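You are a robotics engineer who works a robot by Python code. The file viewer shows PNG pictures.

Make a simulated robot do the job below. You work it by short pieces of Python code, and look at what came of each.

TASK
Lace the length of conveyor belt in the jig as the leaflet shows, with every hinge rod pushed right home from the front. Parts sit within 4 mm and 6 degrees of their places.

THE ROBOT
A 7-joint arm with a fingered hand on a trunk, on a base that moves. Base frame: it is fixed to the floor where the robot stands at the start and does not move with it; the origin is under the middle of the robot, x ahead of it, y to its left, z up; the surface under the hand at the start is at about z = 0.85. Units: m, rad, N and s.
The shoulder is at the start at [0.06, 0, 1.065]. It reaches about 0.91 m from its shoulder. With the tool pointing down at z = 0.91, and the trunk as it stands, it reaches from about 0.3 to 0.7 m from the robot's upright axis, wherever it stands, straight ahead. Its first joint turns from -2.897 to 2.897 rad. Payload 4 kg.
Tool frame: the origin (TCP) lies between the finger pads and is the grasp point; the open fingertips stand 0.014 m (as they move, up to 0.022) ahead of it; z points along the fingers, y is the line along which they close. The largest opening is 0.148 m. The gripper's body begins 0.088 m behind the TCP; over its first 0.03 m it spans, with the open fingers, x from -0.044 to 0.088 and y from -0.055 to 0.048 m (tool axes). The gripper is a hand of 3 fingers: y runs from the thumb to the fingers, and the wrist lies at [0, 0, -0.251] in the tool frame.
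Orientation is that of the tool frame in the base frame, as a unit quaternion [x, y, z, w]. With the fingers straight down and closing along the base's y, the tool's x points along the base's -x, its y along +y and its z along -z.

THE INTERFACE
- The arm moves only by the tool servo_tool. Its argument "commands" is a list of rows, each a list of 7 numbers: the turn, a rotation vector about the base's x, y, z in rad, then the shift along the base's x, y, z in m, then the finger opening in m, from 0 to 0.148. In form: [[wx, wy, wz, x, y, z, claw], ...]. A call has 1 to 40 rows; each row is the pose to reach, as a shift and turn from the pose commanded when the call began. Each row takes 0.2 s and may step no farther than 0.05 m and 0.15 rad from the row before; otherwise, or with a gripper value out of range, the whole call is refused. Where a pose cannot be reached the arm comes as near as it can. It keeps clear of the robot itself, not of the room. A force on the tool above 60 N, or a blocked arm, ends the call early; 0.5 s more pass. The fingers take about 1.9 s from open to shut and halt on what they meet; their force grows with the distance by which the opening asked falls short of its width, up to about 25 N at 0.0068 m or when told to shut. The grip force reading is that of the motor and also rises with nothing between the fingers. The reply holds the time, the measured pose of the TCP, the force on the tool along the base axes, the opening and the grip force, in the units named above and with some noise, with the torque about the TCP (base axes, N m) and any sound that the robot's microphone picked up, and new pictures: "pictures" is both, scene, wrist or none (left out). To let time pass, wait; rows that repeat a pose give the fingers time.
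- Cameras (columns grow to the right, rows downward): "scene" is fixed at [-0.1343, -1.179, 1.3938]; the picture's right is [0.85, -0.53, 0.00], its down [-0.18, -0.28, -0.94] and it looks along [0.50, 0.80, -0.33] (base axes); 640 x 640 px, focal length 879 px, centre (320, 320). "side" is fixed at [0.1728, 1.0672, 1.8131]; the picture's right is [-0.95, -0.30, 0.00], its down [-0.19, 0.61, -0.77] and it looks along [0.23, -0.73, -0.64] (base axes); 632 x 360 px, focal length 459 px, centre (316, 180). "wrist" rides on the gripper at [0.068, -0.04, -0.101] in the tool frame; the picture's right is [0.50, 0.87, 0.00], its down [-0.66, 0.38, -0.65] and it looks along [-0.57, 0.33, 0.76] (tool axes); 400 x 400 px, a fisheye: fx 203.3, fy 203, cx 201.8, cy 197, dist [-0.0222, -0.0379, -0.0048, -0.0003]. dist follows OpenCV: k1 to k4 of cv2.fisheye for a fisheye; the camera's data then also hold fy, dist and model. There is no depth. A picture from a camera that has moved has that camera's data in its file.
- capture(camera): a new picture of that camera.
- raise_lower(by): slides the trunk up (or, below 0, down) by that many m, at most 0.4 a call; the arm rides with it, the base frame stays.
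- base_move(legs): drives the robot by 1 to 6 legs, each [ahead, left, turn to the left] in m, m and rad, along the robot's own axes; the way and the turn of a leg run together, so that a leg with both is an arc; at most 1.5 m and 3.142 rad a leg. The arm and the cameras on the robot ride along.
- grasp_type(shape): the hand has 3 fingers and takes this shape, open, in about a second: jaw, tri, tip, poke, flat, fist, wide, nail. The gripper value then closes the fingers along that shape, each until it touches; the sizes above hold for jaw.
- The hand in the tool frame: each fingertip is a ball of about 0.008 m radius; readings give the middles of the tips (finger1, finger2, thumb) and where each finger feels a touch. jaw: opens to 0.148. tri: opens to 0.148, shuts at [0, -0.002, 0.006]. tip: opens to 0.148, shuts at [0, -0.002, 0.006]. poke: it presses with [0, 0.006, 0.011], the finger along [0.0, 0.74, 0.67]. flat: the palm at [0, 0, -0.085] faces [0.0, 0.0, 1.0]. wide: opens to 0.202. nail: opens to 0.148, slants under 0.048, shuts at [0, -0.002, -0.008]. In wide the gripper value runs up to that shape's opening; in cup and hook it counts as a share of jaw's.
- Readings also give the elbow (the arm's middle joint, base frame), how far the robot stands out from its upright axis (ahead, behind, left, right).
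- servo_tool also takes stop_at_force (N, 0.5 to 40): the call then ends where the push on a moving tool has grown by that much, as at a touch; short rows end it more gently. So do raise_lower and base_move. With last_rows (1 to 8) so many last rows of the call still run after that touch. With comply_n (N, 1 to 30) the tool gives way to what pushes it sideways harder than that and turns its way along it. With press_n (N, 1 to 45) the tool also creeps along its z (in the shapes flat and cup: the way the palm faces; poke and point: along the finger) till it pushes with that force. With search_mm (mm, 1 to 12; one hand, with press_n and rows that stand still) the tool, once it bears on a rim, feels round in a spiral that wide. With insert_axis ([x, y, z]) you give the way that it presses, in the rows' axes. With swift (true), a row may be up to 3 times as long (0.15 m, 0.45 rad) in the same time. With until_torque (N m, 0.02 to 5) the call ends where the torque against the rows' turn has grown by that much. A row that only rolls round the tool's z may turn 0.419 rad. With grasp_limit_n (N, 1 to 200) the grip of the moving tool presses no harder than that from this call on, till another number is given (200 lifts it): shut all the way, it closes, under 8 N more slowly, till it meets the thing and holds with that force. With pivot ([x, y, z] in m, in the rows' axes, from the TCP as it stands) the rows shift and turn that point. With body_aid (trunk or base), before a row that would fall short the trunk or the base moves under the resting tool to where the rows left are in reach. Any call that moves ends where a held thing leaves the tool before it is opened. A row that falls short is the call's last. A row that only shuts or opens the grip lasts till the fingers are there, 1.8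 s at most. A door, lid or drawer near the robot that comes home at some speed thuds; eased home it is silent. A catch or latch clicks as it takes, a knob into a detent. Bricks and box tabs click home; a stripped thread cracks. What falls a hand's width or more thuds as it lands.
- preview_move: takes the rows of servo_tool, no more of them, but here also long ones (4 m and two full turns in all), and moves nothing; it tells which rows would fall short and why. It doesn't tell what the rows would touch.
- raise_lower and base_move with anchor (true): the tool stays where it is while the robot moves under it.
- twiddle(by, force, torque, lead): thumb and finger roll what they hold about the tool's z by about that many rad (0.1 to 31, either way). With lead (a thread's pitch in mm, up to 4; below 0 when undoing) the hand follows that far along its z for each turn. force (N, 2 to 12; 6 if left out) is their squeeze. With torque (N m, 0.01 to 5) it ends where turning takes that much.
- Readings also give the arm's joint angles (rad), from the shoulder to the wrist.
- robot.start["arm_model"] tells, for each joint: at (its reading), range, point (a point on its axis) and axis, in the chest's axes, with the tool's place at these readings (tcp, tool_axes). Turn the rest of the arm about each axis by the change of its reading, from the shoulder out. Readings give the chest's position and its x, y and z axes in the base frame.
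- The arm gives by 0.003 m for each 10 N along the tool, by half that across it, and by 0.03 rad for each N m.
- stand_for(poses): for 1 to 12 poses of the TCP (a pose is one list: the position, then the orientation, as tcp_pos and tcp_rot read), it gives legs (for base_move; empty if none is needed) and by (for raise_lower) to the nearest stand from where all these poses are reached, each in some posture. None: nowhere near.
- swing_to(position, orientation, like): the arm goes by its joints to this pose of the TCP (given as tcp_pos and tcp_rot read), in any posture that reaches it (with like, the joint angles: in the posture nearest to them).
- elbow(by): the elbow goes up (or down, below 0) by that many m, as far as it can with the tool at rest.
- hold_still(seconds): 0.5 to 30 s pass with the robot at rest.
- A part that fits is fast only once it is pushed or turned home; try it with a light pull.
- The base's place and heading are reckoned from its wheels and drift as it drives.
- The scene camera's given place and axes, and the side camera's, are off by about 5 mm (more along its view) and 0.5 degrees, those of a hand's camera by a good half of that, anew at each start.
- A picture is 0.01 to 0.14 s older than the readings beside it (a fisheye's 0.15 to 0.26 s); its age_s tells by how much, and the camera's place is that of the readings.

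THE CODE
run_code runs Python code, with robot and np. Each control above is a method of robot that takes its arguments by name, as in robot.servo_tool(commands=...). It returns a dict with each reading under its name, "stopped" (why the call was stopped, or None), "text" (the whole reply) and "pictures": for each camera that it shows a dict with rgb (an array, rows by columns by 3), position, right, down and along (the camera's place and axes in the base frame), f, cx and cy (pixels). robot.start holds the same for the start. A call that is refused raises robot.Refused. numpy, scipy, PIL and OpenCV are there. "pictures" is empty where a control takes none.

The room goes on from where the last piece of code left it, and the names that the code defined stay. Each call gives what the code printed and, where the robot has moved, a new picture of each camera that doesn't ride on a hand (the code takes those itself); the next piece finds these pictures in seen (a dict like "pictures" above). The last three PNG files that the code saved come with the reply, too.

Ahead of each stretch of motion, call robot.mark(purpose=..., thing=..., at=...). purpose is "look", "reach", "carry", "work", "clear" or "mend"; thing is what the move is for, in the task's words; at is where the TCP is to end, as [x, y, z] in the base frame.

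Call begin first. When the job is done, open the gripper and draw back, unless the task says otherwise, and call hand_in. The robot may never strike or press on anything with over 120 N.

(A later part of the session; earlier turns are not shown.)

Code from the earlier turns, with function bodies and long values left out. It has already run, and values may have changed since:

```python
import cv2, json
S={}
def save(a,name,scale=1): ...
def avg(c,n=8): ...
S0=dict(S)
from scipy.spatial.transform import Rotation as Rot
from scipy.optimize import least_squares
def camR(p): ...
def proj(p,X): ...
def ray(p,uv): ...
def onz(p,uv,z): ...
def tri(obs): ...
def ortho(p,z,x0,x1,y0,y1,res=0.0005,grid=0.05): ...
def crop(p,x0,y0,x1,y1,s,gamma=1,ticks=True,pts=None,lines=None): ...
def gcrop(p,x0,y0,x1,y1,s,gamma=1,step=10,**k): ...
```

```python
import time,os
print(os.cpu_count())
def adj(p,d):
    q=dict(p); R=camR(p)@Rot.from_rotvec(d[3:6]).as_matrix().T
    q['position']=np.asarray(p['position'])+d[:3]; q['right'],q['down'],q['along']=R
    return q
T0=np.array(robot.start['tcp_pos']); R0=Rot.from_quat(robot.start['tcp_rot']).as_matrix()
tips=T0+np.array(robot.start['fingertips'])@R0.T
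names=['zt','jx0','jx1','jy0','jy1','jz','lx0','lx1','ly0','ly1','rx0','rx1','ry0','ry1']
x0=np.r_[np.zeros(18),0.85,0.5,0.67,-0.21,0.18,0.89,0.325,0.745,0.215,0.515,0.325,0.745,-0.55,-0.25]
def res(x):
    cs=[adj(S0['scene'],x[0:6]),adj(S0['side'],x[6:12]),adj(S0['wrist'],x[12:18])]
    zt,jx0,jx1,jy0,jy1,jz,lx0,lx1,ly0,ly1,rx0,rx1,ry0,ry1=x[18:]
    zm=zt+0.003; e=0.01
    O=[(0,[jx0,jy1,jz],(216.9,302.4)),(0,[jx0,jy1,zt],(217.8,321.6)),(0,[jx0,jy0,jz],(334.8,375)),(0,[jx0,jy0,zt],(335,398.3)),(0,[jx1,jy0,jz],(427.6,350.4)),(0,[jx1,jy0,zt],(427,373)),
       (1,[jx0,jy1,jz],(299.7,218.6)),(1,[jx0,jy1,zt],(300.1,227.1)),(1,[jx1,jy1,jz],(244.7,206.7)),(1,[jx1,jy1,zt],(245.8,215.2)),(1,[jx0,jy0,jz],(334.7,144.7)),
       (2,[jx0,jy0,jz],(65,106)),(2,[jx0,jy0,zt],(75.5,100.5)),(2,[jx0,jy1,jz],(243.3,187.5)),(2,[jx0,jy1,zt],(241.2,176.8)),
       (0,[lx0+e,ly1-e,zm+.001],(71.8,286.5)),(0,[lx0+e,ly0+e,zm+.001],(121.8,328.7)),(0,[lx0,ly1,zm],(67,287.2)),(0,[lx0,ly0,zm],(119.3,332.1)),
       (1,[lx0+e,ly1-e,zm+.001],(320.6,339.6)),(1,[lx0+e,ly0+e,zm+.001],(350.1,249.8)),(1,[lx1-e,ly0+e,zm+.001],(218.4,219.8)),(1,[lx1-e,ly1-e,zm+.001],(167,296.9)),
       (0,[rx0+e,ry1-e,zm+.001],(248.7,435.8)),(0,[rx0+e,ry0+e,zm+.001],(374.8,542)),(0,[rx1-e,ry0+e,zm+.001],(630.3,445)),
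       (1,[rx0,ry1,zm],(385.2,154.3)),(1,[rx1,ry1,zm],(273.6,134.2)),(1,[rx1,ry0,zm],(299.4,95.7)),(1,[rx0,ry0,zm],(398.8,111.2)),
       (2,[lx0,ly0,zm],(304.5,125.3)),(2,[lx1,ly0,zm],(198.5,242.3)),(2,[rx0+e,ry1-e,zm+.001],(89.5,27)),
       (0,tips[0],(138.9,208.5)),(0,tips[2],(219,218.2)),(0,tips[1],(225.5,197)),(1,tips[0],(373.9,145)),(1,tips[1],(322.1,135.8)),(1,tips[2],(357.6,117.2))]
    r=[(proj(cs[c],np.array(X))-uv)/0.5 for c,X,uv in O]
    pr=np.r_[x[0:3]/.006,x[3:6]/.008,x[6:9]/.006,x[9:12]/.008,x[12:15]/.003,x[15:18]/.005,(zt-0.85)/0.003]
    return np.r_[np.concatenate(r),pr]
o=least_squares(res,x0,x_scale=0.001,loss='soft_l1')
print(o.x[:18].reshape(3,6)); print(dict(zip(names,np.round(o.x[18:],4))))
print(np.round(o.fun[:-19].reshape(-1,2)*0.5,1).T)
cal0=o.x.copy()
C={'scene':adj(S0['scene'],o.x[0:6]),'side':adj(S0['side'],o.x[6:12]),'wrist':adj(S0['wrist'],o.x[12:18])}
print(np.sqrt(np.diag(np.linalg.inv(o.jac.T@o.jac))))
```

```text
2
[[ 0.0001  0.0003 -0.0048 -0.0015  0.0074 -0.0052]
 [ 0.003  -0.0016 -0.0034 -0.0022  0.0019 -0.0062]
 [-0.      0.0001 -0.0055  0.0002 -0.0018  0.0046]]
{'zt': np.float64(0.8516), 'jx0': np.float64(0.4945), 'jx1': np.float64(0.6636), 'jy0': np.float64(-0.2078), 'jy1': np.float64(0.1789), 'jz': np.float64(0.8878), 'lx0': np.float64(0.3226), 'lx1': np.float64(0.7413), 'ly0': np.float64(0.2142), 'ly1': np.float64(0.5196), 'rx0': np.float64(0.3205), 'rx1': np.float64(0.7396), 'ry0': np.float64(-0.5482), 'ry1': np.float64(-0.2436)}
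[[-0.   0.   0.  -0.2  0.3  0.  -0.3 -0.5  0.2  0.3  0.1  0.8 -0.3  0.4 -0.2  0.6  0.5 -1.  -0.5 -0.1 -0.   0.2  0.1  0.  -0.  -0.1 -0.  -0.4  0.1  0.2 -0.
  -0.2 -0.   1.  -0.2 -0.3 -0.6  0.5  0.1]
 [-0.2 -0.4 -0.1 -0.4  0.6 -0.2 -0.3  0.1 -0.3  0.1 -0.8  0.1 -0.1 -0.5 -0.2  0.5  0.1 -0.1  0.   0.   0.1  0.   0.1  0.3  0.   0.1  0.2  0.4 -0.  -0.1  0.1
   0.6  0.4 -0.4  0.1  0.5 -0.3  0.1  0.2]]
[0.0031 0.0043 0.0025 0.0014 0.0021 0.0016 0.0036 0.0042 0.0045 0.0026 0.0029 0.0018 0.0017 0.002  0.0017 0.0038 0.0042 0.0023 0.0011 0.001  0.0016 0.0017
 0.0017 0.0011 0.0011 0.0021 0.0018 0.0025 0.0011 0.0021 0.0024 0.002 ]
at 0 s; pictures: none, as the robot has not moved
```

```python
lib=r'''
import numpy as np, cv2
from scipy.spatial.transform import Rotation as Rot
from scipy.optimize import least_squares
from scipy.ndimage import map_coordinates, gaussian_filter
# primitives: ('b',lo,hi) ; ('c',x0,x1,y,z,r) cylinder along x
def hit(prims,o,d):
    """first hit distance of rays o+t*d (local frame)"""
    T=np.full(len(d),np.inf); dd=np.where(np.abs(d)<1e-12,1e-12,d)
    for p in prims:
        if p[0]=='b':
            t1=(np.array(p[1])-o)/dd; t2=(np.array(p[2])-o)/dd
            tn=np.minimum(t1,t2).max(1); tf=np.maximum(t1,t2).min(1)
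        else:
            _,x0,x1,y,z,r=p
            oy=o[1]-y; oz=o[2]-z
            a=d[:,1]**2+d[:,2]**2+1e-15; b=oy*d[:,1]+oz*d[:,2]; c=oy*oy+oz*oz-r*r
            D=b*b-a*c; s=np.sqrt(np.maximum(D,0))
            ta=(x0-o[0])/dd[:,0]; tb=(x1-o[0])/dd[:,0]
            tn=np.maximum((-b-s)/a,np.minimum(ta,tb)); tf=np.minimum((-b+s)/a,np.maximum(ta,tb)); tf=np.where(D>0,tf,-1)
        ok=(tf>tn+1e-4)&(tf>0)
        T=np.where(ok,np.minimum(T,tn),T)
    return T
def seg(a,b,n):
    a=np.array(a,float);b=np.array(b,float); t=((np.arange(n)+0.5)/n)[:,None]
    d=(b-a)/(np.linalg.norm(b-a)+1e-12)
    return a+(b-a)*t,np.tile(d,(n,1))
def arc(x,y,z,r,a0,a1,n):
    a=a0+(a1-a0)*(np.arange(n)+0.5)/n
    return np.stack([np.full(n,x),y+r*np.cos(a),z+r*np.sin(a)],1),np.stack([np.zeros(n),-np.sin(a),np.cos(a)],1)
def sil(x0,x1,y,z,r,o,n):
    v=np.array([o[1]-y,o[2]-z]); D=np.linalg.norm(v); a=np.arctan2(v[1],v[0]); b=np.arccos(min(1,r/D))
    return [seg([x0,y+r*np.cos(a+s*b),z+r*np.sin(a+s*b)],[x1,y+r*np.cos(a+s*b),z+r*np.sin(a+s*b)],n) for s in(1,-1)]
def module(g,kind,o):
    n=2 if kind in('LB','GR') else 4
    h=g['hf'] if kind in('GR','WH') else g['hr']
    L=(n*g['kp']-g['gap'])/2; t=g['rt']/2; k=g['kt']/2; w=g['dw']; zd=g['zk']+g['kr']; zb=zd-g['dt']; Lr=L-g['ri']; Lk=L-g['ki']
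    P=[('b',(-Lr,-t,zd-.001),(Lr,t,h)),('b',(-L,-w,zb),(L,w,zd)),('b',(-Lk,-k,0),(Lk,k,zb+.001))]
    E=[]; nl=n*8
    for s in(1,-1):
        E+=[seg([-Lr,s*t,h],[Lr,s*t,h],nl),seg([s*Lr,-t,h],[s*Lr,t,h],2),seg([-Lr,s*t,zd],[Lr,s*t,zd],nl)]
        for s2 in(1,-1):
            E+=[seg([s2*Lr,s*t,zd],[s2*Lr,s*t,h],7 if h<0.05 else 13),seg([s2*Lk,s*k,0],[s2*Lk,s*k,zb],4)]
        # side s: s=-1 has knuckles at the -x end
        xs=[s*(n*g['kp']/2-g['kp']/4-i*g['kp']) for i in range(n)]; kw=g['kw']/2; y=s*g['py']; r=g['kr']; z=g['zk']
        E+=[seg([s*L,s*t,zd],[s*L,s*w,zd],4),seg([s*L,-s*t,zd],[s*L,-s*w,zd],4),seg([s*L,-s*k,zb],[s*L,-s*w,zb],4)]
        for i,x in enumerate(xs):
            P+=[('c',x-kw,x+kw,y,z,r),('b',(x-kw,min(s*w*.9,y),zb),(x+kw,max(s*w*.9,y),zd))]
            for e in(x-kw,x+kw):
                a0,a1=((np.pi/2,-np.pi*0.8) if s>0 else (np.pi/2,np.pi*1.8))
                E+=[arc(e,y,z,r,a0,a1,14),arc(e,y,z,g['hole'],0,2*np.pi,10),seg([e,s*w,zd],[e,y,zd],3)]
            E+=sil(x-kw,x+kw,y,z,r,o,4)
            xa=x-s*kw; xb=(xs[i+1]+s*kw) if i<n-1 else -s*L
            E+=[seg([xa,s*w,zd],[xb,s*w,zd],4),seg([xa,s*w,zb],[xb,s*w,zb],4)]
    return P,E
def boxedges(lo,hi,nx,ny,nz,bottom=True):
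    E=[]
    for z in ((lo[2],hi[2]) if bottom else (hi[2],)):
        for y in(lo[1],hi[1]): E.append(seg([lo[0],y,z],[hi[0],y,z],nx))
        for x in(lo[0],hi[0]): E.append(seg([x,lo[1],z],[x,hi[1],z],ny))
    if nz:
        for x in(lo[0],hi[0]):
            for y in(lo[1],hi[1]): E.append(seg([x,y,lo[2]],[x,y,hi[2]],nz))
    return E
def jig(g,o):
    # origin: front edge middle, on the top face
    lo=(0,-g['jw'],-g['jh']);hi=(g['jd'],g['jw'],0)
    P=[('b',lo,hi)];E=boxedges(lo,hi,40,90,9)
    lo=(g['wx0'],-g['ww'],0);hi=(g['wx1'],g['ww'],g['wh'])
    P.append(('b',lo,hi));E+=boxedges(lo,hi,1,80,3)
    for i in range(7):
        y=(3-i)*2*g['py']
        lo=(g['sx0'],y-g['sw'],0);hi=(g['sx1'],y+g['sw'],g['sh'])
        P.append(('b',lo,hi));E+=boxedges(lo,hi,1,5,1)
        for s in(1,-1):
            P.append(('b',(g['sx1'],y+min(s*g['sw']*.8,s*g['sw']),0),(g['wx0'],y+max(s*g['sw']*.8,s*g['sw']),g['sh'])))
            E+=[seg([g['sx1'],y+s*g['gw'],0],[g['wx0'],y+s*g['gw'],0],25),seg([g['sx1'],y+s*g['gw'],g['gh']],[g['wx0'],y+s*g['gw'],g['gh']],25)]
    E+=[seg([-.0003,-g['lw'],z],[-.0003,g['lw'],z],30) for z in(g['lz0'],g['lz1'])]+[seg([-.0003,s*g['lw'],g['lz0']],[-.0003,s*g['lw'],g['lz1']],5) for s in(1,-1)]
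    return P,E
def mat(g,o):
    lo=(-g['mx'],-g['my'],-g['mt']);hi=(g['mx'],g['my'],0)
    return [('b',lo,hi)],boxedges(lo,hi,80,60,0,bottom=False)
def rod(g,o):
    # origin: centre of the head's outer face, x to the tip
    P=[('c',0,g['hl'],0,0,g['hd']),('c',g['hl'],g['rl']-g['tl']*.5,0,0,g['rr'])]
    E=[arc(0,0,0,g['hd'],0,2*np.pi,14),arc(g['hl'],0,0,g['hd'],0,2*np.pi,14)]+sil(0,g['hl'],0,0,g['hd'],o,4)+sil(g['hl'],g['rl']-g['tl'],0,0,g['rr'],o,40)
    A=sil(g['rl']-g['tl'],g['rl']-g['tl']+1e-6,0,0,g['rr'],o,1);B=sil(g['rl'],g['rl']+1e-6,0,0,g['tr'],o,1)
    E+=[seg(a[0][0],b[0][0],3) for a,b in zip(A,B)]+[seg(B[0][0][0],B[1][0][0],2)]
    return P,E
def shape(g,kind,o):
    if kind=='jig': return jig(g,o)
    if kind=='mat': return mat(g,o)
    if kind=='rod': return rod(g,o)
    return module(g,kind,o)
def RT(v):
    v=np.asarray(v,float)
    return Rot.from_rotvec(v[3:6]).as_matrix(),v[:3]
def world_edges(g,kind,pose,cam):
    R,t=RT(pose); o=(cam-t)@R
    P,E=shape(g,kind,o)
    X=np.concatenate([e[0] for e in E]);D=np.concatenate([e[1] for e in E])
    return X@R.T+t,D@R.T
def visible(g,objs,X,cam,caps=()):
    d=X-cam; dist=np.linalg.norm(d,axis=1); d=d/dist[:,None]; T=np.full(len(X),np.inf)
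    for kind,pose in objs.values():
        R,t=RT(pose); o=(cam-t)@R
        T=np.minimum(T,hit(shape(g,kind,o)[0],o,d@R))
    v=T>dist-0.0009
    for a,b,r in caps:
        for s in np.linspace(0,1,8):
            c=a+(b-a)*s-cam; tt=d@c
            v&=~((np.sum(c*c)-tt*tt<r*r)&(tt<dist+0.002))
    return v
'''
open('lib.py','w').write(lib); exec(lib)
G=dict(kp=.025,gap=.001,rt=.005,kt=.006,dw=.014,zk=.009,kr=.009,dt=.004,ri=0.001,ki=0.001,hr=.038,hf=.060,kw=.0105,py=.025,hole=.004,
       jw=.1935,jh=.036,jd=.169,wx0=.160,wx1=.165,ww=.187,wh=.012,sx0=.005,sx1=.009,sw=.01,sh=.005,gw=.01,gh=.005,lw=.07,lz0=-.027,lz1=-.009,
       mx=.2095,my=.1525,mt=.003,hl=.012,hd=.0055,rr=.003,rl=.16,tl=.008,tr=.001)
zm=0.8546
def mod_from(p,a,b,h):
    A=onz(p,a,zm+h);B=onz(p,b,zm+h); d=B-A
    return np.r_[(A+B)[:2]/2,zm,0,0,np.arctan2(d[1],d[0])],np.linalg.norm(d)
sc=C['scene'];sd=C['side']
tops={'LB1':('scene',(421.7,379.8),(447.6,371.8)),'LB2':('scene',(475,371),(505.3,366.8)),'LB3':('scene',(451.2,406.3),(480,398)),'LB4':('scene',(498.7,439),(530,429.3)),'GR2':('scene',(507,381.5),(537,375.7)),
 'DB1':('side',(341.5,249.3),(304.8,244.5)),'DB2':('side',(329.7,281.3),(290.5,274.3)),'DB3':('side',(323,313.3),(282,302)),'DB4':('side',(276.8,269.5),(239.7,260.4)),'DB5':('side',(259.5,294.3),(219.8,285.4)),
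 'LB5':('side',(293,242.7),(275.5,239.6)),'WH1':('side',(253.4,229.3),(222.4,217.3)),'WH2':('side',(213.5,275),(176.8,266.3)),'GR1':('side',(226.4,248.8),(208.2,246.2))}
for k,a,b in [('DB1',(120.8,300),(171.7,290)),('DB3',(83,274.2),(131,266.3)),('WH1',(236.5,262.5),(286.3,257)),('WH2',(212.6,240.8),(255.5,234.6)),('LB5',(184.8,285.6),(209.6,281.5))]:
    print(k,tri([(sc,a),(sd,tops[k][1])]),tri([(sc,b),(sd,tops[k][2])]))
OB={}
for k,(c,a,b) in tops.items():
    pose,L_=mod_from(C[c],a,b,G['hf'] if k[:2] in('GR','WH') else G['hr']); OB[k]=[k[:2],pose]; print(k,pose,L_)
print(tri([(sc,(371,399)),(sd,(337.4,134))]),tri([(sc,(268.3,427.3)),(sd,(381.6,141.2))]))
print(tri([(sc,(367.7,506.7)),(sd,(392.6,109.5))]))
```

```text
DB1 (array([0.3479, 0.2636, 0.8949]), [array([ 0.2, -0.1]), array([0.1, 0.1])]) (array([0.4478, 0.2735, 0.8927]), [array([-0.4,  0.2]), array([-0.2, -0.2])])
DB3 (array([0.3418, 0.4639, 0.892 ]), [array([-0.7,  0.3]), array([-0.5, -0.4])]) (array([0.4417, 0.4638, 0.8927]), [array([ 0.1, -0. ]), array([0.1, 0.1])])
WH1 (array([0.5886, 0.2858, 0.9201]), [array([-0.2,  0.2]), array([-0.1, -0.1])]) (array([0.6888, 0.2682, 0.9198]), [array([-0.2,  0.2]), array([-0.1, -0.1])])
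WH2 (array([0.6202, 0.4577, 0.9208]), [array([-0.1,  0.1]), array([-0.1, -0.1])]) (array([0.7212, 0.4583, 0.9192]), [array([-0.5,  0.4]), array([-0.4, -0.4])])
LB5 (array([0.478 , 0.2795, 0.8951]), [array([ 0.3, -0.2]), array([0.2, 0.1])]) (array([0.5284, 0.281 , 0.8936]), [array([-0.2,  0.1]), array([-0.1, -0.1])])
LB1 [ 0.6053 -0.2961  0.8546  0.      0.      0.0486] 0.04865263194401331
LB2 [ 0.6879 -0.3198  0.8546  0.      0.     -0.2489] 0.04851354790569339
LB3 [ 0.5845 -0.3861  0.8546  0.      0.     -0.0186] 0.04879750452920797
LB4 [ 0.5742 -0.4879  0.8546  0.      0.     -0.0333] 0.05014970740745988
GR2 [ 0.6646 -0.4056  0.8546  0.      0.     -0.1576] 0.04793807238696853
DB1 [0.3979 0.2676 0.8546 0.     0.     0.1261] 0.09906940110167488
DB2 [0.4002 0.3758 0.8546 0.     0.     0.0801] 0.10028322098615271
DB3 [ 0.3911  0.4642  0.8546  0.      0.     -0.0122] 0.1017216624133672
DB4 [0.5396 0.3757 0.8546 0.     0.     0.0026] 0.10226853338409916
DB5 [0.5529 0.461  0.8546 0.     0.     0.0409] 0.10317830284826082
LB5 [0.5039 0.2787 0.8546 0.     0.     0.0671] 0.04912546731391243
WH1 [ 0.6409  0.2727  0.8546  0.      0.     -0.1718] 0.10215186278915743
WH2 [0.6727 0.4549 0.8546 0.     0.     0.0229] 0.0997430713196134
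GR1 [0.6544 0.3697 0.8546 0.     0.     0.1166] 0.04950677366057379
(array([ 0.5047, -0.284 ,  0.8775]), [array([ 0.3, -0.3]), array([0.1, 0.1])]) (array([ 0.3432, -0.2852,  0.8786]), [array([ 0.1, -0.1]), array([0., 0.])])
(array([ 0.3419, -0.5093,  0.8799]), [array([ 0.5, -0.4]), array([0.1, 0.1])])
at 0 s; pictures: none, as the robot has not moved
```

```python
for i in range(5):
    r=robot.capture(camera='wrist'); p=r['pictures']['wrist']
    print(r.get('tcp_pos'),r.get('tcp_rot'),p['position'],p['along'],p['right'])
print(r.keys()); print(r['text'])
lib2=r'''
def prep(p):
    a=p['f32'] if 'f32' in p else p['rgb'].astype(np.float32)
    a=255*(np.clip(a,0,255)/255)**0.7
    return a.astype(np.float32)
def find_edges(img,uv,nrm,rad):
    s=np.arange(-rad-1,rad+1.01,0.25)
    tg=np.stack([-nrm[:,1],nrm[:,0]],1); prof=0
    for tt in(-0.7,0,0.7):
        q=uv[:,None,:]+nrm[:,None,:]*s[None,:,None]+tg[:,None,:]*tt
        q=q.astype(np.float32)
        prof=prof+cv2.remap(img,q[...,0],q[...,1],cv2.INTER_CUBIC)/3
    gr=(prof[:,4:]-prof[:,:-4]); s2=s[2:-2]
    m=np.linalg.norm(gr,axis=2)/np.sqrt(3)
    m=gaussian_filter(m,(0,0.8))
    pk=(m[:,1:-1]>=m[:,:-2])&(m[:,1:-1]>m[:,2:])
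    sc=np.where(pk,np.minimum(m[:,1:-1],25)*np.exp(-0.5*(s2[1:-1]/(rad*0.7))**2),0)
    i=sc.argmax(1)+1; k=np.arange(len(uv))
    a,b,c=m[k,i-1],m[k,i],m[k,i+1]
    off=s2[i]+0.25*0.5*(a-c)/np.minimum(a-2*b+c,-1e-6)
    ok=(sc.max(1)>0)&(b>3.5)&(np.abs(off)<=rad)
    return np.where(ok,off,0),np.where(ok,np.minimum(b/14,1),0)
def view_cam(V,St):
    p=V['p']
    if V['cam']!='wrist': return adj(p,St['c_'+V['cam']])
    Rc=camR(p); d=St['c_wrist']; e=St.get(V['id'],np.zeros(6))
    q=dict(p); R=Rot.from_rotvec(d[3:6]).as_matrix()@Rc
    pos=np.asarray(p['position'])+d[:3]@Rc
    Re=Rot.from_rotvec(e[3:6]).as_matrix()
    q['position']=V['tcp']+Re@(pos-V['tcp'])+e[:3]; q['right'],q['down'],q['along']=R@Re.T
    if 'k_wrist' in St:
        k=St['k_wrist']; q['f']=p['f']*(1+k[0]); q['fy']=p['fy']*(1+k[0]); q['cx']=p['cx']+k[1]*100; q['cy']=p['cy']+k[2]*100
    return q
def geo(St):
    return {k[2:]:float(v[0]) for k,v in St.items() if k.startswith('g_')}
def kind_of(k):
    for n in('jig','mat','rod'):
        if k.startswith(n): return n
    return k[:2]
def measure(V,St,rad,only=None):
    g=geo(St); cam=view_cam(V,St); o=cam['position']; objs={k:(kind_of(k),St[k]) for k in V['objs']}
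    H,W=V['img'].shape[:2]; out=[]
    for k in V['objs']:
        if only is not None and k not in only: continue
        X,D=world_edges(g,kind_of(k),St[k],o)
        uv=proj(cam,X); t=proj(cam,X+D*1e-4)-uv; tl=np.linalg.norm(t,axis=1); t/=tl[:,None]+1e-12
        ok=(uv[:,0]>4)&(uv[:,0]<W-5)&(uv[:,1]>4)&(uv[:,1]<H-5)&(((X-o)@cam['along'])>0.02)
        if V['cam']=='wrist':
            ok&=np.hypot(uv[:,0]-201,uv[:,1]-198)<190
        if V.get('mask') is not None:
            ii=np.clip(np.round(uv).astype(int),0,[W-1,H-1]); ok&=V['mask'][ii[:,1],ii[:,0]]==0
        idx=np.where(ok)[0]
        if len(idx)==0: continue
        idx=idx[visible(g,objs,X[idx],o,V.get('caps',()))]
        if len(idx)<5: continue
        n=np.stack([-t[idx,1],t[idx,0]],1)
        off,w=find_edges(V['img'],uv[idx],n,rad)
        m=w>0
        if m.sum()<5: continue
        out.append(dict(V=V,k=k,idx=idx[m],n=n[m],tgt=(uv[idx]+n*off[:,None])[m],w=w[m],o=o))
    return out
def mres(m,St,g,cam):
    X,_=world_edges(g,kind_of(m['k']),St[m['k']],m['o'])
    return np.sum((proj(cam,X[m['idx']])-m['tgt'])*m['n'],1)
def fit(St,views,free,prior=None,rads=(3,2,1.5,1.2),only=None,extra=None,sig=0.35,verbose=True,wscale=0.4):
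    """free: {key:[indices]}; prior: {key:(mean,sigma)}; extra(St)->residuals"""
    St={k:np.array(v,float) for k,v in St.items()}
    P=[(k,i) for k,ii in free.items() for i in ii]; N=len(P); pi={p:j for j,p in enumerate(P)}
    GK={'jig':'jw jh jd wx0 wx1 ww wh sx0 sx1 sw sh gw gh lw lz0 lz1 py'.split(),'mat':['mx','my','mt'],'rod':'hl hd rr rl tl tr'.split()}
    MK='kp gap rt kt dw zk kr dt ri ki hr hf kw py hole'.split()
    def pert(k,i,h):
        S2=dict(St); S2[k]=St[k].copy(); S2[k][i]+=h; return S2
    for rad in rads:
        Ms=[m for V in views for m in measure(V,St,rad,only)]
        g=geo(St); blocks=[]; h=2e-5; cc={}
        def cam_of(V,S2,tag):
            if (V['id'],tag) not in cc: cc[(V['id'],tag)]=view_cam(V,S2)
            return cc[(V['id'],tag)]
        for m in Ms:
            V=m['V']; cam=cam_of(V,St,0); kd=kind_of(m['k'])
            X,_=world_edges(g,kd,St[m['k']],m['o']); X=X[m['idx']]
            f=lambda cam,X: np.sum((proj(cam,X)-m['tgt'])*m['n'],1)
            r0=f(cam,X); cols=[];J=[]
            for k in ['c_'+V['cam'],V['id']]+(['k_wrist'] if V['cam']=='wrist' else []):
                for i in free.get(k,()):
                    J.append((f(cam_of(V,pert(k,i,h),(k,i)),X)-r0)/h); cols.append(pi[(k,i)])
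            R,t=RT(St[m['k']]); Xl=(X-t)@R
            for i in free.get(m['k'],()):
                v=St[m['k']].copy(); v[i]+=h; R2,t2=RT(v)
                J.append((f(cam,Xl@R2.T+t2)-r0)/h); cols.append(pi[(m['k'],i)])
            for k in GK.get(kd,MK):
                if 'g_'+k in free:
                    g2=dict(g); g2[k]+=h
                    J.append((mres(m,St,g2,cam)-r0)/h); cols.append(pi[('g_'+k,0)])
            blocks.append((m,r0,np.array(J).T.reshape(len(r0),-1),np.array(cols,int)))
        A0=np.zeros((N,N));b0=np.zeros(N)
        for (k,i),j in pi.items():
            if prior and k in prior:
                mu,sg=prior[k]; mu=np.broadcast_to(mu,St[k].shape)[i]; sg=np.broadcast_to(sg,St[k].shape)[i]
                A0[j,j]+=1/sg**2; b0[j]+=(mu-St[k][i])/sg**2
            else: A0[j,j]+=1/0.02**2
        if extra is not None:
            e0=extra(St); Je=np.array([(extra(pert(k,i,h))-e0)/h for k,i in P]).T
            A0+=Je.T@Je; b0-=Je.T@e0
        dx=np.zeros(N); c=max(sig,rad*0.3)
        for it in range(6):
            A=A0.copy();b=b0.copy()
            for m,r0,J,cols in blocks:
                if len(cols)==0: continue
                r=r0+J@dx[cols]; w=m['w']/(1+(r/c)**2)/sig**2*wscale**2*m['V'].get('wt',1)
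                A[np.ix_(cols,cols)]+=J.T@(J*w[:,None]); b[cols]-=J.T@(w*r0)
            dx=np.linalg.solve(A,b)
        for (k,i),j in pi.items(): St[k][i]+=dx[j]
        rr=np.concatenate([r0+J@dx[cols] for m,r0,J,cols in blocks]) if blocks else np.zeros(1)
    sd=np.sqrt(np.diag(np.linalg.inv(A))); SD={}
    for (k,i),j in pi.items(): SD.setdefault(k,[]).append(sd[j])
    if verbose: print('n',len(rr),'med',round(float(np.median(np.abs(rr))),3))
    return St,{k:np.array(v) for k,v in SD.items()}
def overlay(V,St,box,s,gamma=0.75,only=None,tick=True):
    g=geo(St); cam=view_cam(V,St); o=cam['position']; objs={k:(kind_of(k),St[k]) for k in V['objs']}
    im=crop(V['p'],*box,s,gamma)
    for k in V['objs']:
        if only is not None and k not in only: continue
        X,D=world_edges(g,kind_of(k),St[k],o)
        v=visible(g,objs,X,o,V.get('caps',()))&(((X-o)@cam['along'])>0.02)
        a=proj(cam,X[v]-D[v]*0.0006);b=proj(cam,X[v]+D[v]*0.0006)
        for p,q in zip(a,b):
            if box[0]<p[0]<box[2] and box[1]<p[1]<box[3]:
                cv2.line(im,tuple(((p-box[:2])*s*16).astype(int).tolist()),tuple(((q-box[:2])*s*16).astype(int).tolist()),(255,0,0),1,cv2.LINE_AA,4)
    return im
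'''
open('lib2.py','w').write(lib2); exec(lib2)
G['hr']=.039;G['hf']=.065;G['rl']=.162
St={'g_'+k:np.array([v]) for k,v in G.items()}
St['c_scene']=cal0[:6].copy();St['c_side']=cal0[6:12].copy()
Rc=camR(S0['wrist']); St['c_wrist']=np.r_[Rc@cal0[12:15],-(Rc@cal0[15:18])]
for k,(kd,pose) in OB.items(): St[k]=pose
St['jig']=np.array([0.4945,-0.0145,0.8878,0,0,0]);St['matL']=np.array([.532,.3669,zm,0,0,0]);St['matR']=np.array([.530,-.3959,zm,0,0,0])
for i in range(6): St['rod%d'%(i+1)]=np.array([0.3425,-0.2848-i*0.045,0.8785,0,0,0])
ALL=list(OB)+['jig','matL','matR']+['rod%d'%(i+1) for i in range(6)]
def caps_of(T,R,tp):
    caps=[]
    for t in np.array(tp):
        u=np.r_[t[:2]/np.linalg.norm(t[:2]),0]; rr=np.linalg.norm(t[:2])
        base=u*0.036+[0,0,-0.088]; mid=u*(0.042+0.36*rr)+[0,0,-0.036]
        caps+=[(T+R@t,T+R@mid,0.0125),(T+R@mid,T+R@base,0.0145)]
    return caps
views=[]
for c in ['scene','side','wrist']:
    V=dict(id='v0'+c,cam=c,p=S0[c],img=prep(S0[c]),tcp=T0,objs=list(ALL),caps=caps_of(T0,R0,robot.start['fingertips']))
    if c=='side':
        V['mask']=np.zeros((360,632),np.uint8); cv2.circle(V['mask'],(353,97),19,1,-1)
    views.append(V)
print(view_cam(views[2],St)['along'],C['wrist']['along'])
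save(overlay(views[0],St,(400,355,560,485),10),'a.png')
save(overlay(views[0],St,(210,270,440,410),7,0.5),'b.png')
save(overlay(views[2],St,(0,10,400,340),4),'c.png')
```

```text
None None [ 0.3235 -0.018   1.2088] [ 0.5658  0.3272 -0.7569] [-0.5002  0.8659  0.0004]
None None [ 0.3235 -0.018   1.2088] [ 0.5658  0.3272 -0.7569] [-0.5002  0.8659  0.0004]
None None [ 0.3235 -0.018   1.2088] [ 0.5658  0.3272 -0.7569] [-0.5002  0.8659  0.0004]
None None [ 0.3235 -0.018   1.2088] [ 0.5658  0.3272 -0.7569] [-0.5002  0.8659  0.0004]
None None [ 0.3235 -0.018   1.2088] [ 0.5658  0.3272 -0.7569] [-0.5002  0.8659  0.0004]
dict_keys(['stopped', 'text', 'taken', 'pictures'])
taken
[ 0.5657  0.3299 -0.7558] [ 0.5657  0.3299 -0.7558]
at 0 s; pictures: a.png, b.png, c.png
```

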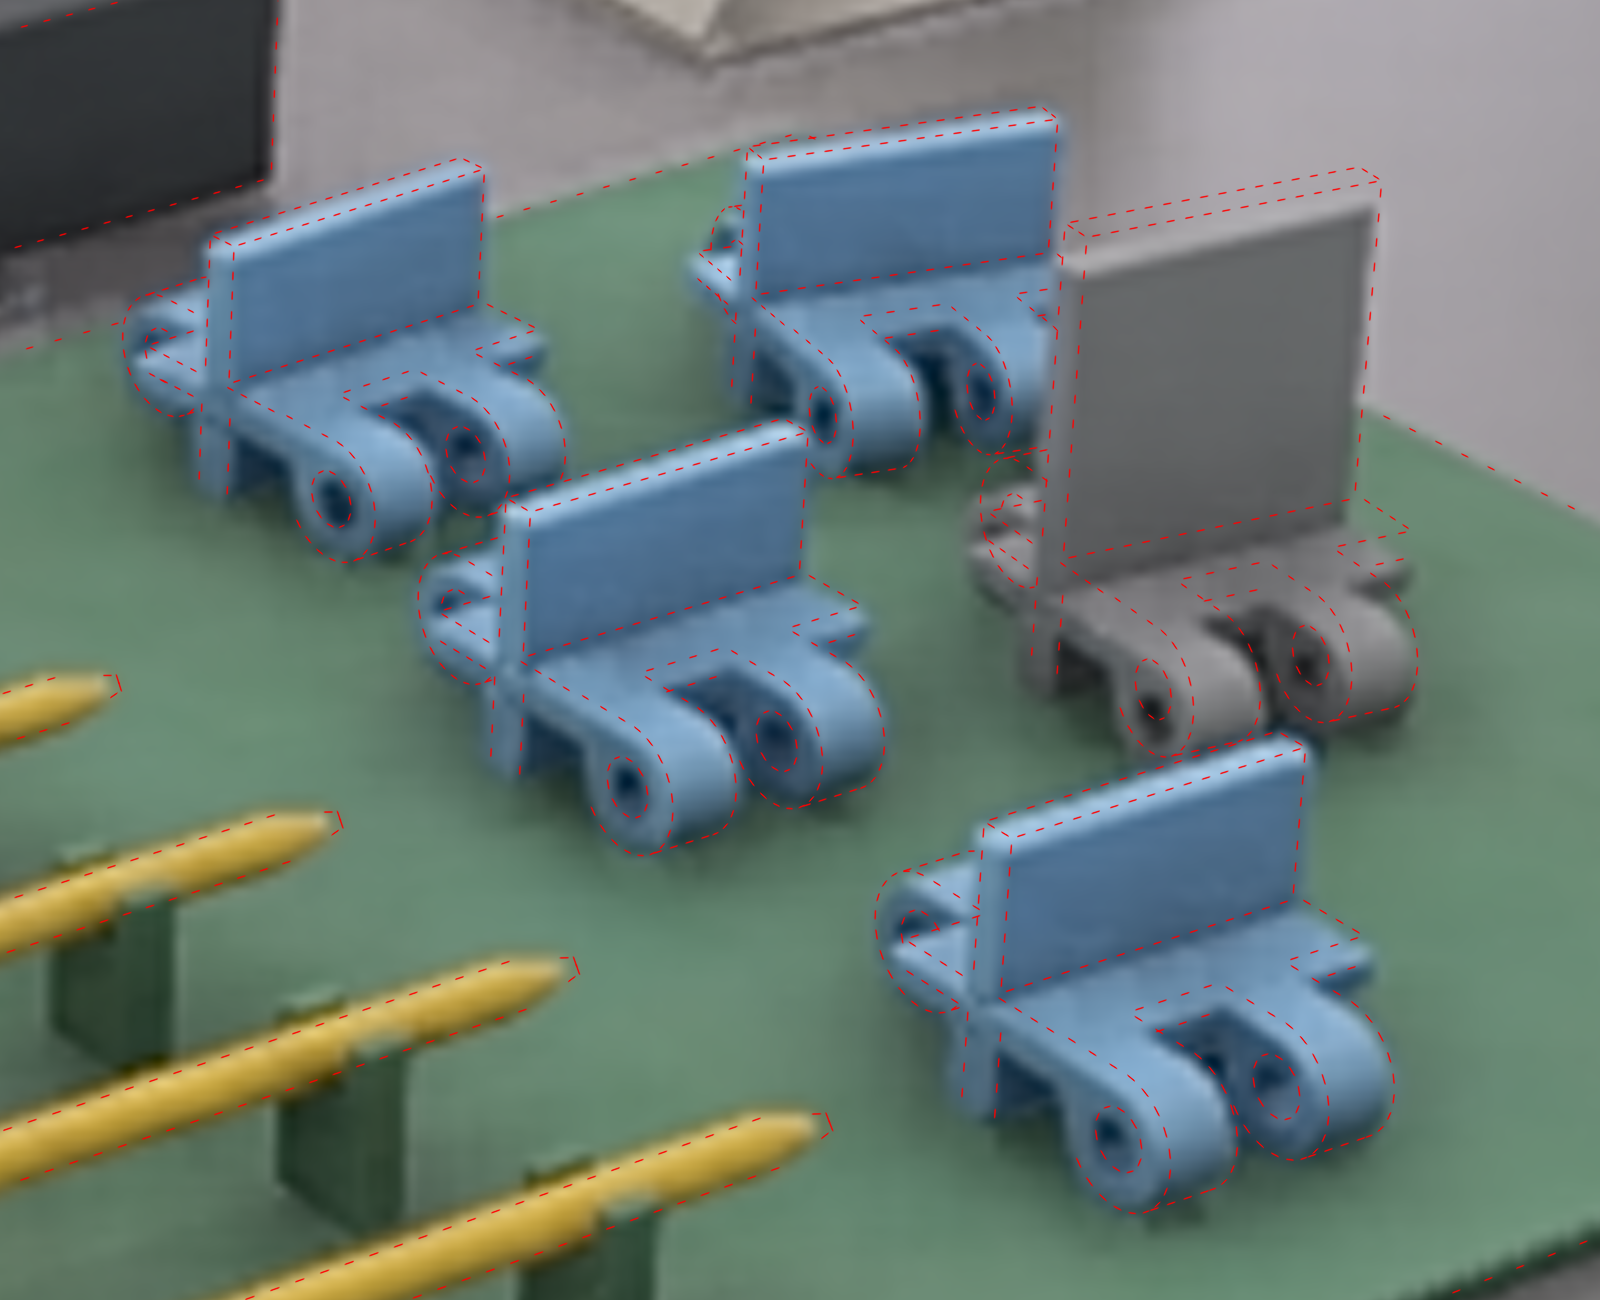

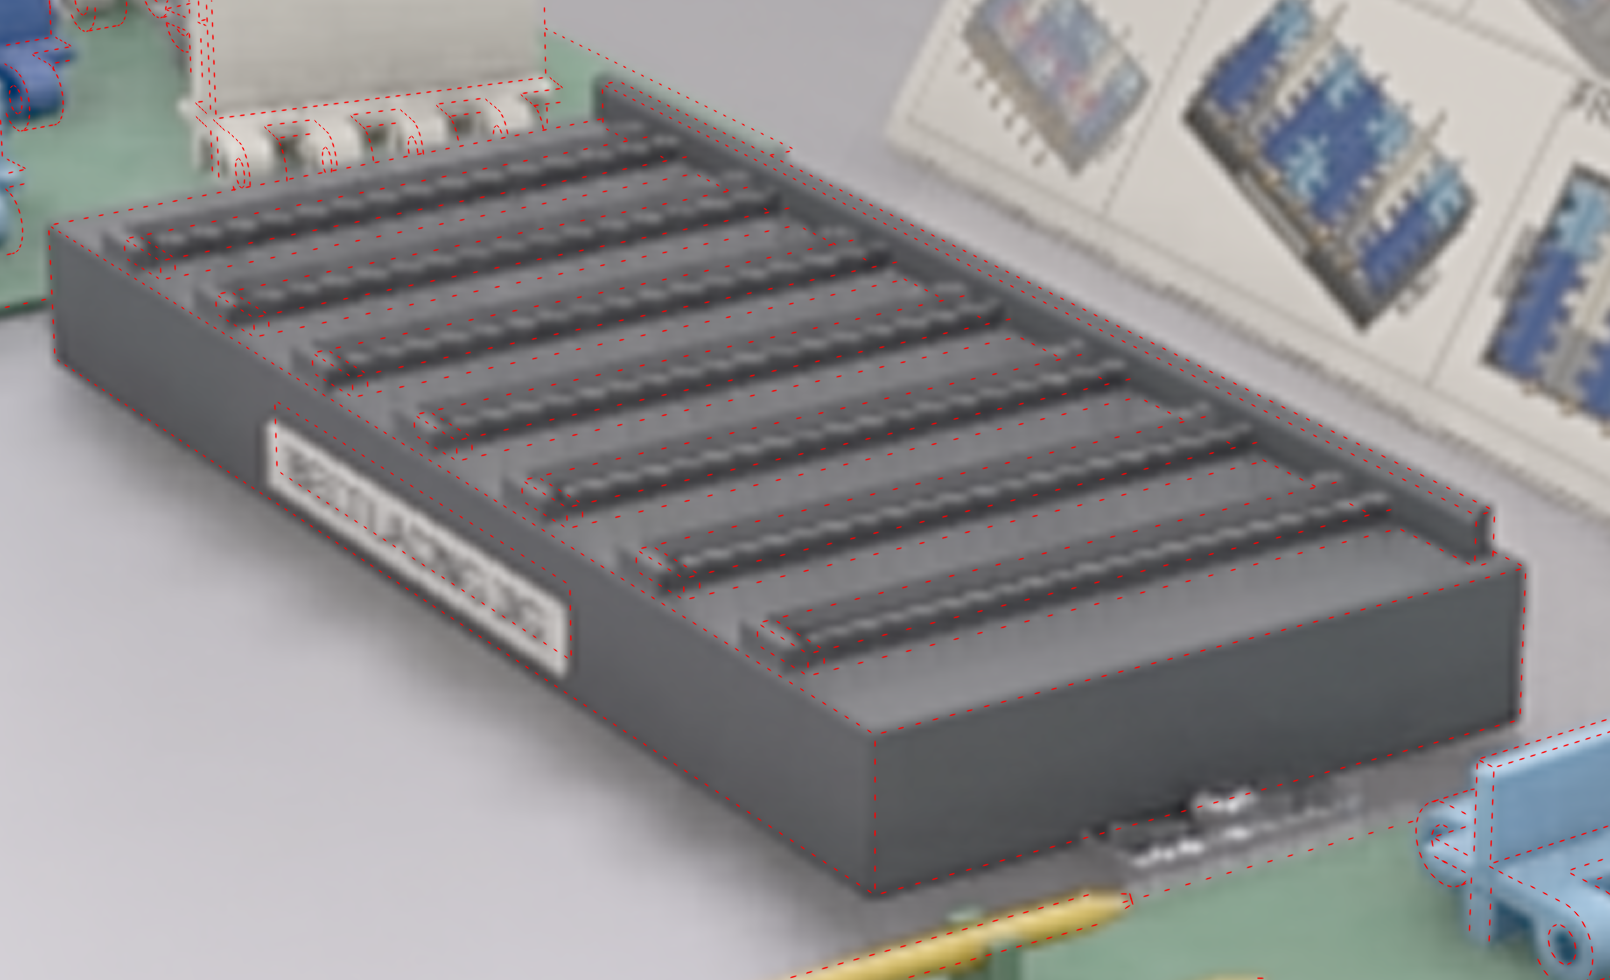

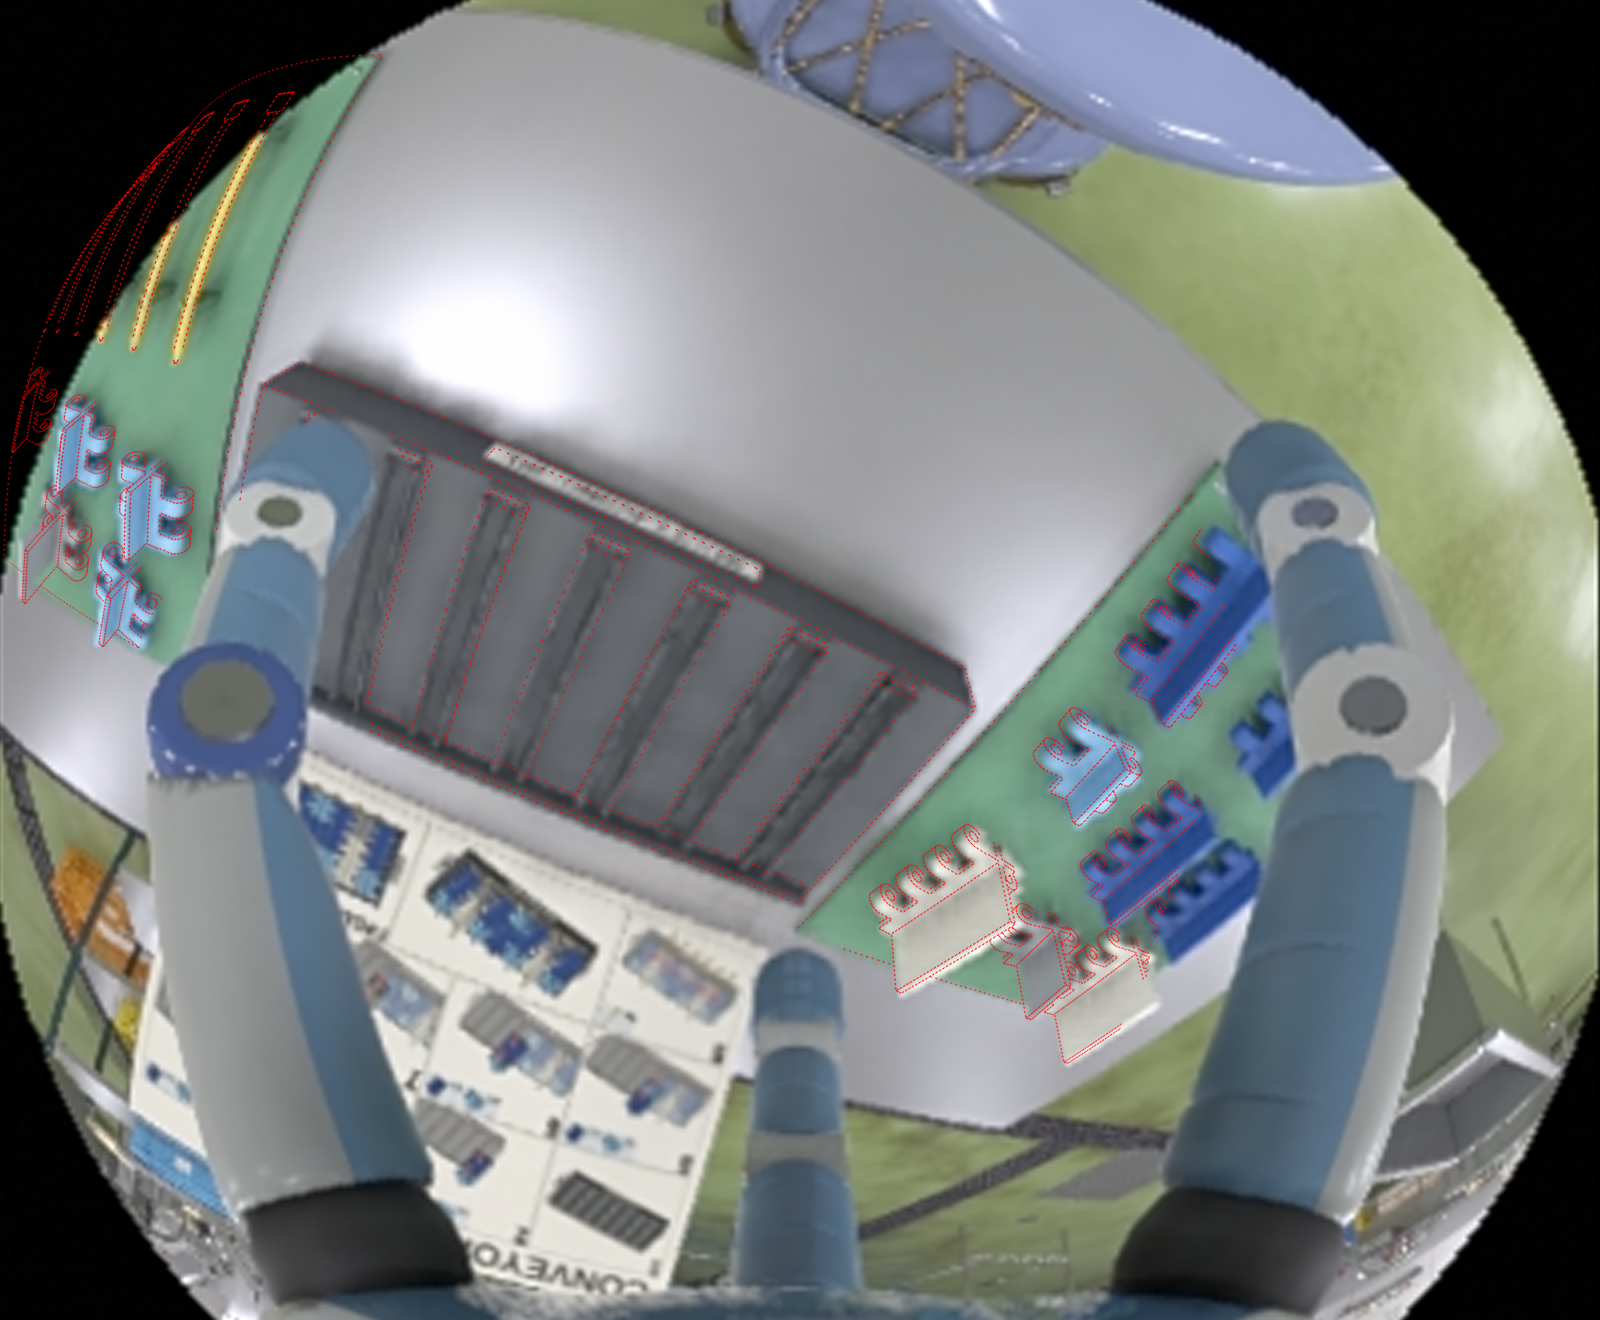

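```python
lib2=lib2.replace("np.hypot(uv[:,0]-201,uv[:,1]-198)<190","(np.hypot(uv[:,0]-201.8,uv[:,1]-197)<192)&((X-o)@cam['along']>0.42*np.linalg.norm(X-o,axis=1))"); exec(lib2)
for k,(c,a,b) in tops.items():
    St[k],L_=mod_from(C[c],a,b,0.065 if k[:2] in('GR','WH') else 0.038)
for k,v in dict(hr=.038,dw=.015,kr=.0085,zk=.0085,dt=.003,ri=0.0002,rt=.005,kw=.0105,rl=.161,sx0=.004,sx1=.008,sw=.009,sh=.004,gw=.008,gh=.005,lz0=-.0305,lz1=-.0135,lw=.071,wh=.013).items(): St['g_'+k][0]=v
MODS=list(OB); RODS=['rod%d'%(i+1) for i in range(6)]
tipobs=[('scene',tips[0],(138.9,208.5)),('scene',tips[2],(219,218.2)),('scene',tips[1],(225.5,197)),('side',tips[0],(373.9,145)),('side',tips[1],(322.1,135.8)),('side',tips[2],(357.6,117.2))]
def extra0(S_):
    r=[(proj(adj(S0[c],S_['c_'+c]),X)-uv)/0.6 for c,X,uv in tipobs]
    zm_=S_['matL'][2]
    e=[(S_[k][2]-zm_)/0.0001 for k in MODS+['matR']]+[(S_[k][2]-S_['rod1'][2])/0.0001 for k in RODS]
    zt=S_['jig'][2]-S_['g_jh'][0]
    e+=[(zt-0.85)/0.003,(zm_-zt-0.003)/0.001,(S_['g_zk'][0]-S_['g_kr'][0])/0.0007]
    return np.r_[np.concatenate(r),e]
free={'c_scene':range(6),'c_side':range(6),'c_wrist':range(6)}
for k in ALL: free[k]=[0,1,2,5]
prior={'c_scene':(0,[.006]*3+[.008]*3),'c_side':(0,[.006]*3+[.008]*3),'c_wrist':(0,[.003]*3+[.005]*3)}
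t=time.time()
St1,SD=fit(St,views,free,prior,rads=(2.5,1.5),extra=extra0)
for k in G:
    if k not in('mt',): free['g_'+k]=[0]; prior['g_'+k]=(St['g_'+k].copy(),0.002)
St1,SD=fit(St1,views,free,prior,rads=(1.5,1.2,1,1),extra=extra0)
print(time.time()-t)
def show(S_,SD,keys):
    for k in keys: print(k,S_[k],SD.get(k))
show(St1,SD,['c_scene','c_side','c_wrist']+ALL)
print({k:round(v*1000,2) for k,v in geo(St1).items()})
save(overlay(views[0],St1,(400,355,560,485),10),'a.png')
save(overlay(views[0],St1,(280,300,440,410),10,0.5),'b.png')
save(overlay(views[1],St1,(155,170,365,355),7),'c.png')
```

```text
n 14852 med 0.314
n 14209 med 0.188
72.38452434539795
c_scene [ 0.0007  0.0009 -0.0017 -0.0031  0.0091 -0.0055] [0.0029 0.003  0.0011 0.0004 0.0006 0.0021]
c_side [ 0.0019 -0.0055 -0.006  -0.0018  0.0006 -0.0059] [0.0025 0.0027 0.0021 0.0007 0.0011 0.0021]
c_wrist [ 0.0015 -0.0034  0.0066 -0.0011 -0.0013  0.0028] [0.0009 0.0008 0.0008 0.0013 0.0016 0.0017]
LB1 [ 0.6048 -0.2973  0.8547  0.      0.      0.0868] [0.001  0.0013 0.0008 0.0063]
LB2 [ 0.6866 -0.3216  0.8547  0.      0.     -0.2254] [0.0012 0.0014 0.0008 0.0073]
LB3 [ 0.5841 -0.3869  0.8547  0.      0.      0.0133] [0.0011 0.0014 0.0008 0.0071]
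LB4 [ 0.5739 -0.4885  0.8547  0.      0.     -0.0336] [0.0013 0.0016 0.0008 0.0068]
GR2 [ 0.6583 -0.4108  0.8546  0.      0.     -0.0919] [0.0013 0.0015 0.0008 0.0066]
DB1 [0.3973 0.2678 0.8547 0.     0.     0.0804] [0.0008 0.0012 0.0008 0.0043]
DB2 [0.4005 0.375  0.8547 0.     0.     0.069 ] [0.0009 0.0013 0.0008 0.0047]
DB3 [0.3916 0.4617 0.8547 0.     0.     0.003 ] [0.0011 0.0015 0.0008 0.0047]
DB4 [ 0.5399  0.3751  0.8547  0.      0.     -0.0072] [0.001  0.0014 0.0008 0.0045]
DB5 [0.5525 0.4603 0.8547 0.     0.     0.0358] [0.0012 0.0015 0.0008 0.0048]
LB5 [ 0.5024  0.28    0.8547  0.      0.     -0.0041] [0.0008 0.0012 0.0008 0.0063]
WH1 [ 0.6386  0.2751  0.8547  0.      0.     -0.1779] [0.001  0.0013 0.0008 0.0047]
WH2 [ 0.6703  0.4553  0.8547  0.      0.     -0.0093] [0.0013 0.0016 0.0008 0.0049]
GR1 [0.6512 0.3719 0.8546 0.     0.     0.0773] [0.0011 0.0015 0.0008 0.0085]
jig [ 0.4932 -0.0144  0.8889  0.      0.     -0.0005] [0.0006 0.001  0.0007 0.0022]
matL [ 0.5298  0.3657  0.8547  0.      0.     -0.0028] [0.001  0.0014 0.0008 0.0025]
matR [ 0.5294 -0.3934  0.8547  0.      0.     -0.0002] [0.0011 0.0014 0.0008 0.0024]
rod1 [ 0.3433 -0.2834  0.8787  0.      0.      0.0006] [0.001  0.0013 0.0007 0.006 ]
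rod2 [ 0.3426 -0.3283  0.8787  0.      0.     -0.0008] [0.001  0.0014 0.0007 0.0054]
rod3 [ 0.3426 -0.3733  0.8787  0.      0.     -0.0003] [0.0011 0.0014 0.0007 0.0048]
rod4 [ 0.3424 -0.4181  0.8787  0.      0.     -0.0005] [0.0011 0.0015 0.0007 0.0046]
rod5 [ 0.3424 -0.4628  0.8787  0.      0.     -0.0006] [0.0012 0.0015 0.0007 0.0045]
rod6 [ 0.3424 -0.5076  0.8787  0.      0.     -0.0018] [0.0013 0.0016 0.0007 0.0043]
{'kp': 25.2, 'gap': -0.28, 'rt': 5.88, 'kt': 7.87, 'dw': 16.56, 'zk': 9.28, 'kr': 7.6, 'dt': 0.07, 'ri': 0.79, 'ki': 0.57, 'hr': 38.43, 'hf': 64.19, 'kw': 11.92, 'py': 25.26, 'hole': 7.01, 'jw': 193.68, 'jh': 37.95, 'jd': 170.87, 'wx0': 162.53, 'wx1': 163.01, 'ww': 186.37, 'wh': 14.28, 'sx0': 4.54, 'sx1': 5.5, 'sw': 6.97, 'sh': 3.95, 'gw': 7.42, 'gh': 6.12, 'lw': 70.61, 'lz0': -32.12, 'lz1': -14.48, 'mx': 209.65, 'my': 153.25, 'mt': 3.0, 'hl': 12.08, 'hd': 5.11, 'rr': 2.68, 'rl': 161.45, 'tl': 8.0, 'tr': 0.96}
at 0 s; pictures: a.png, b.png, c.png
```

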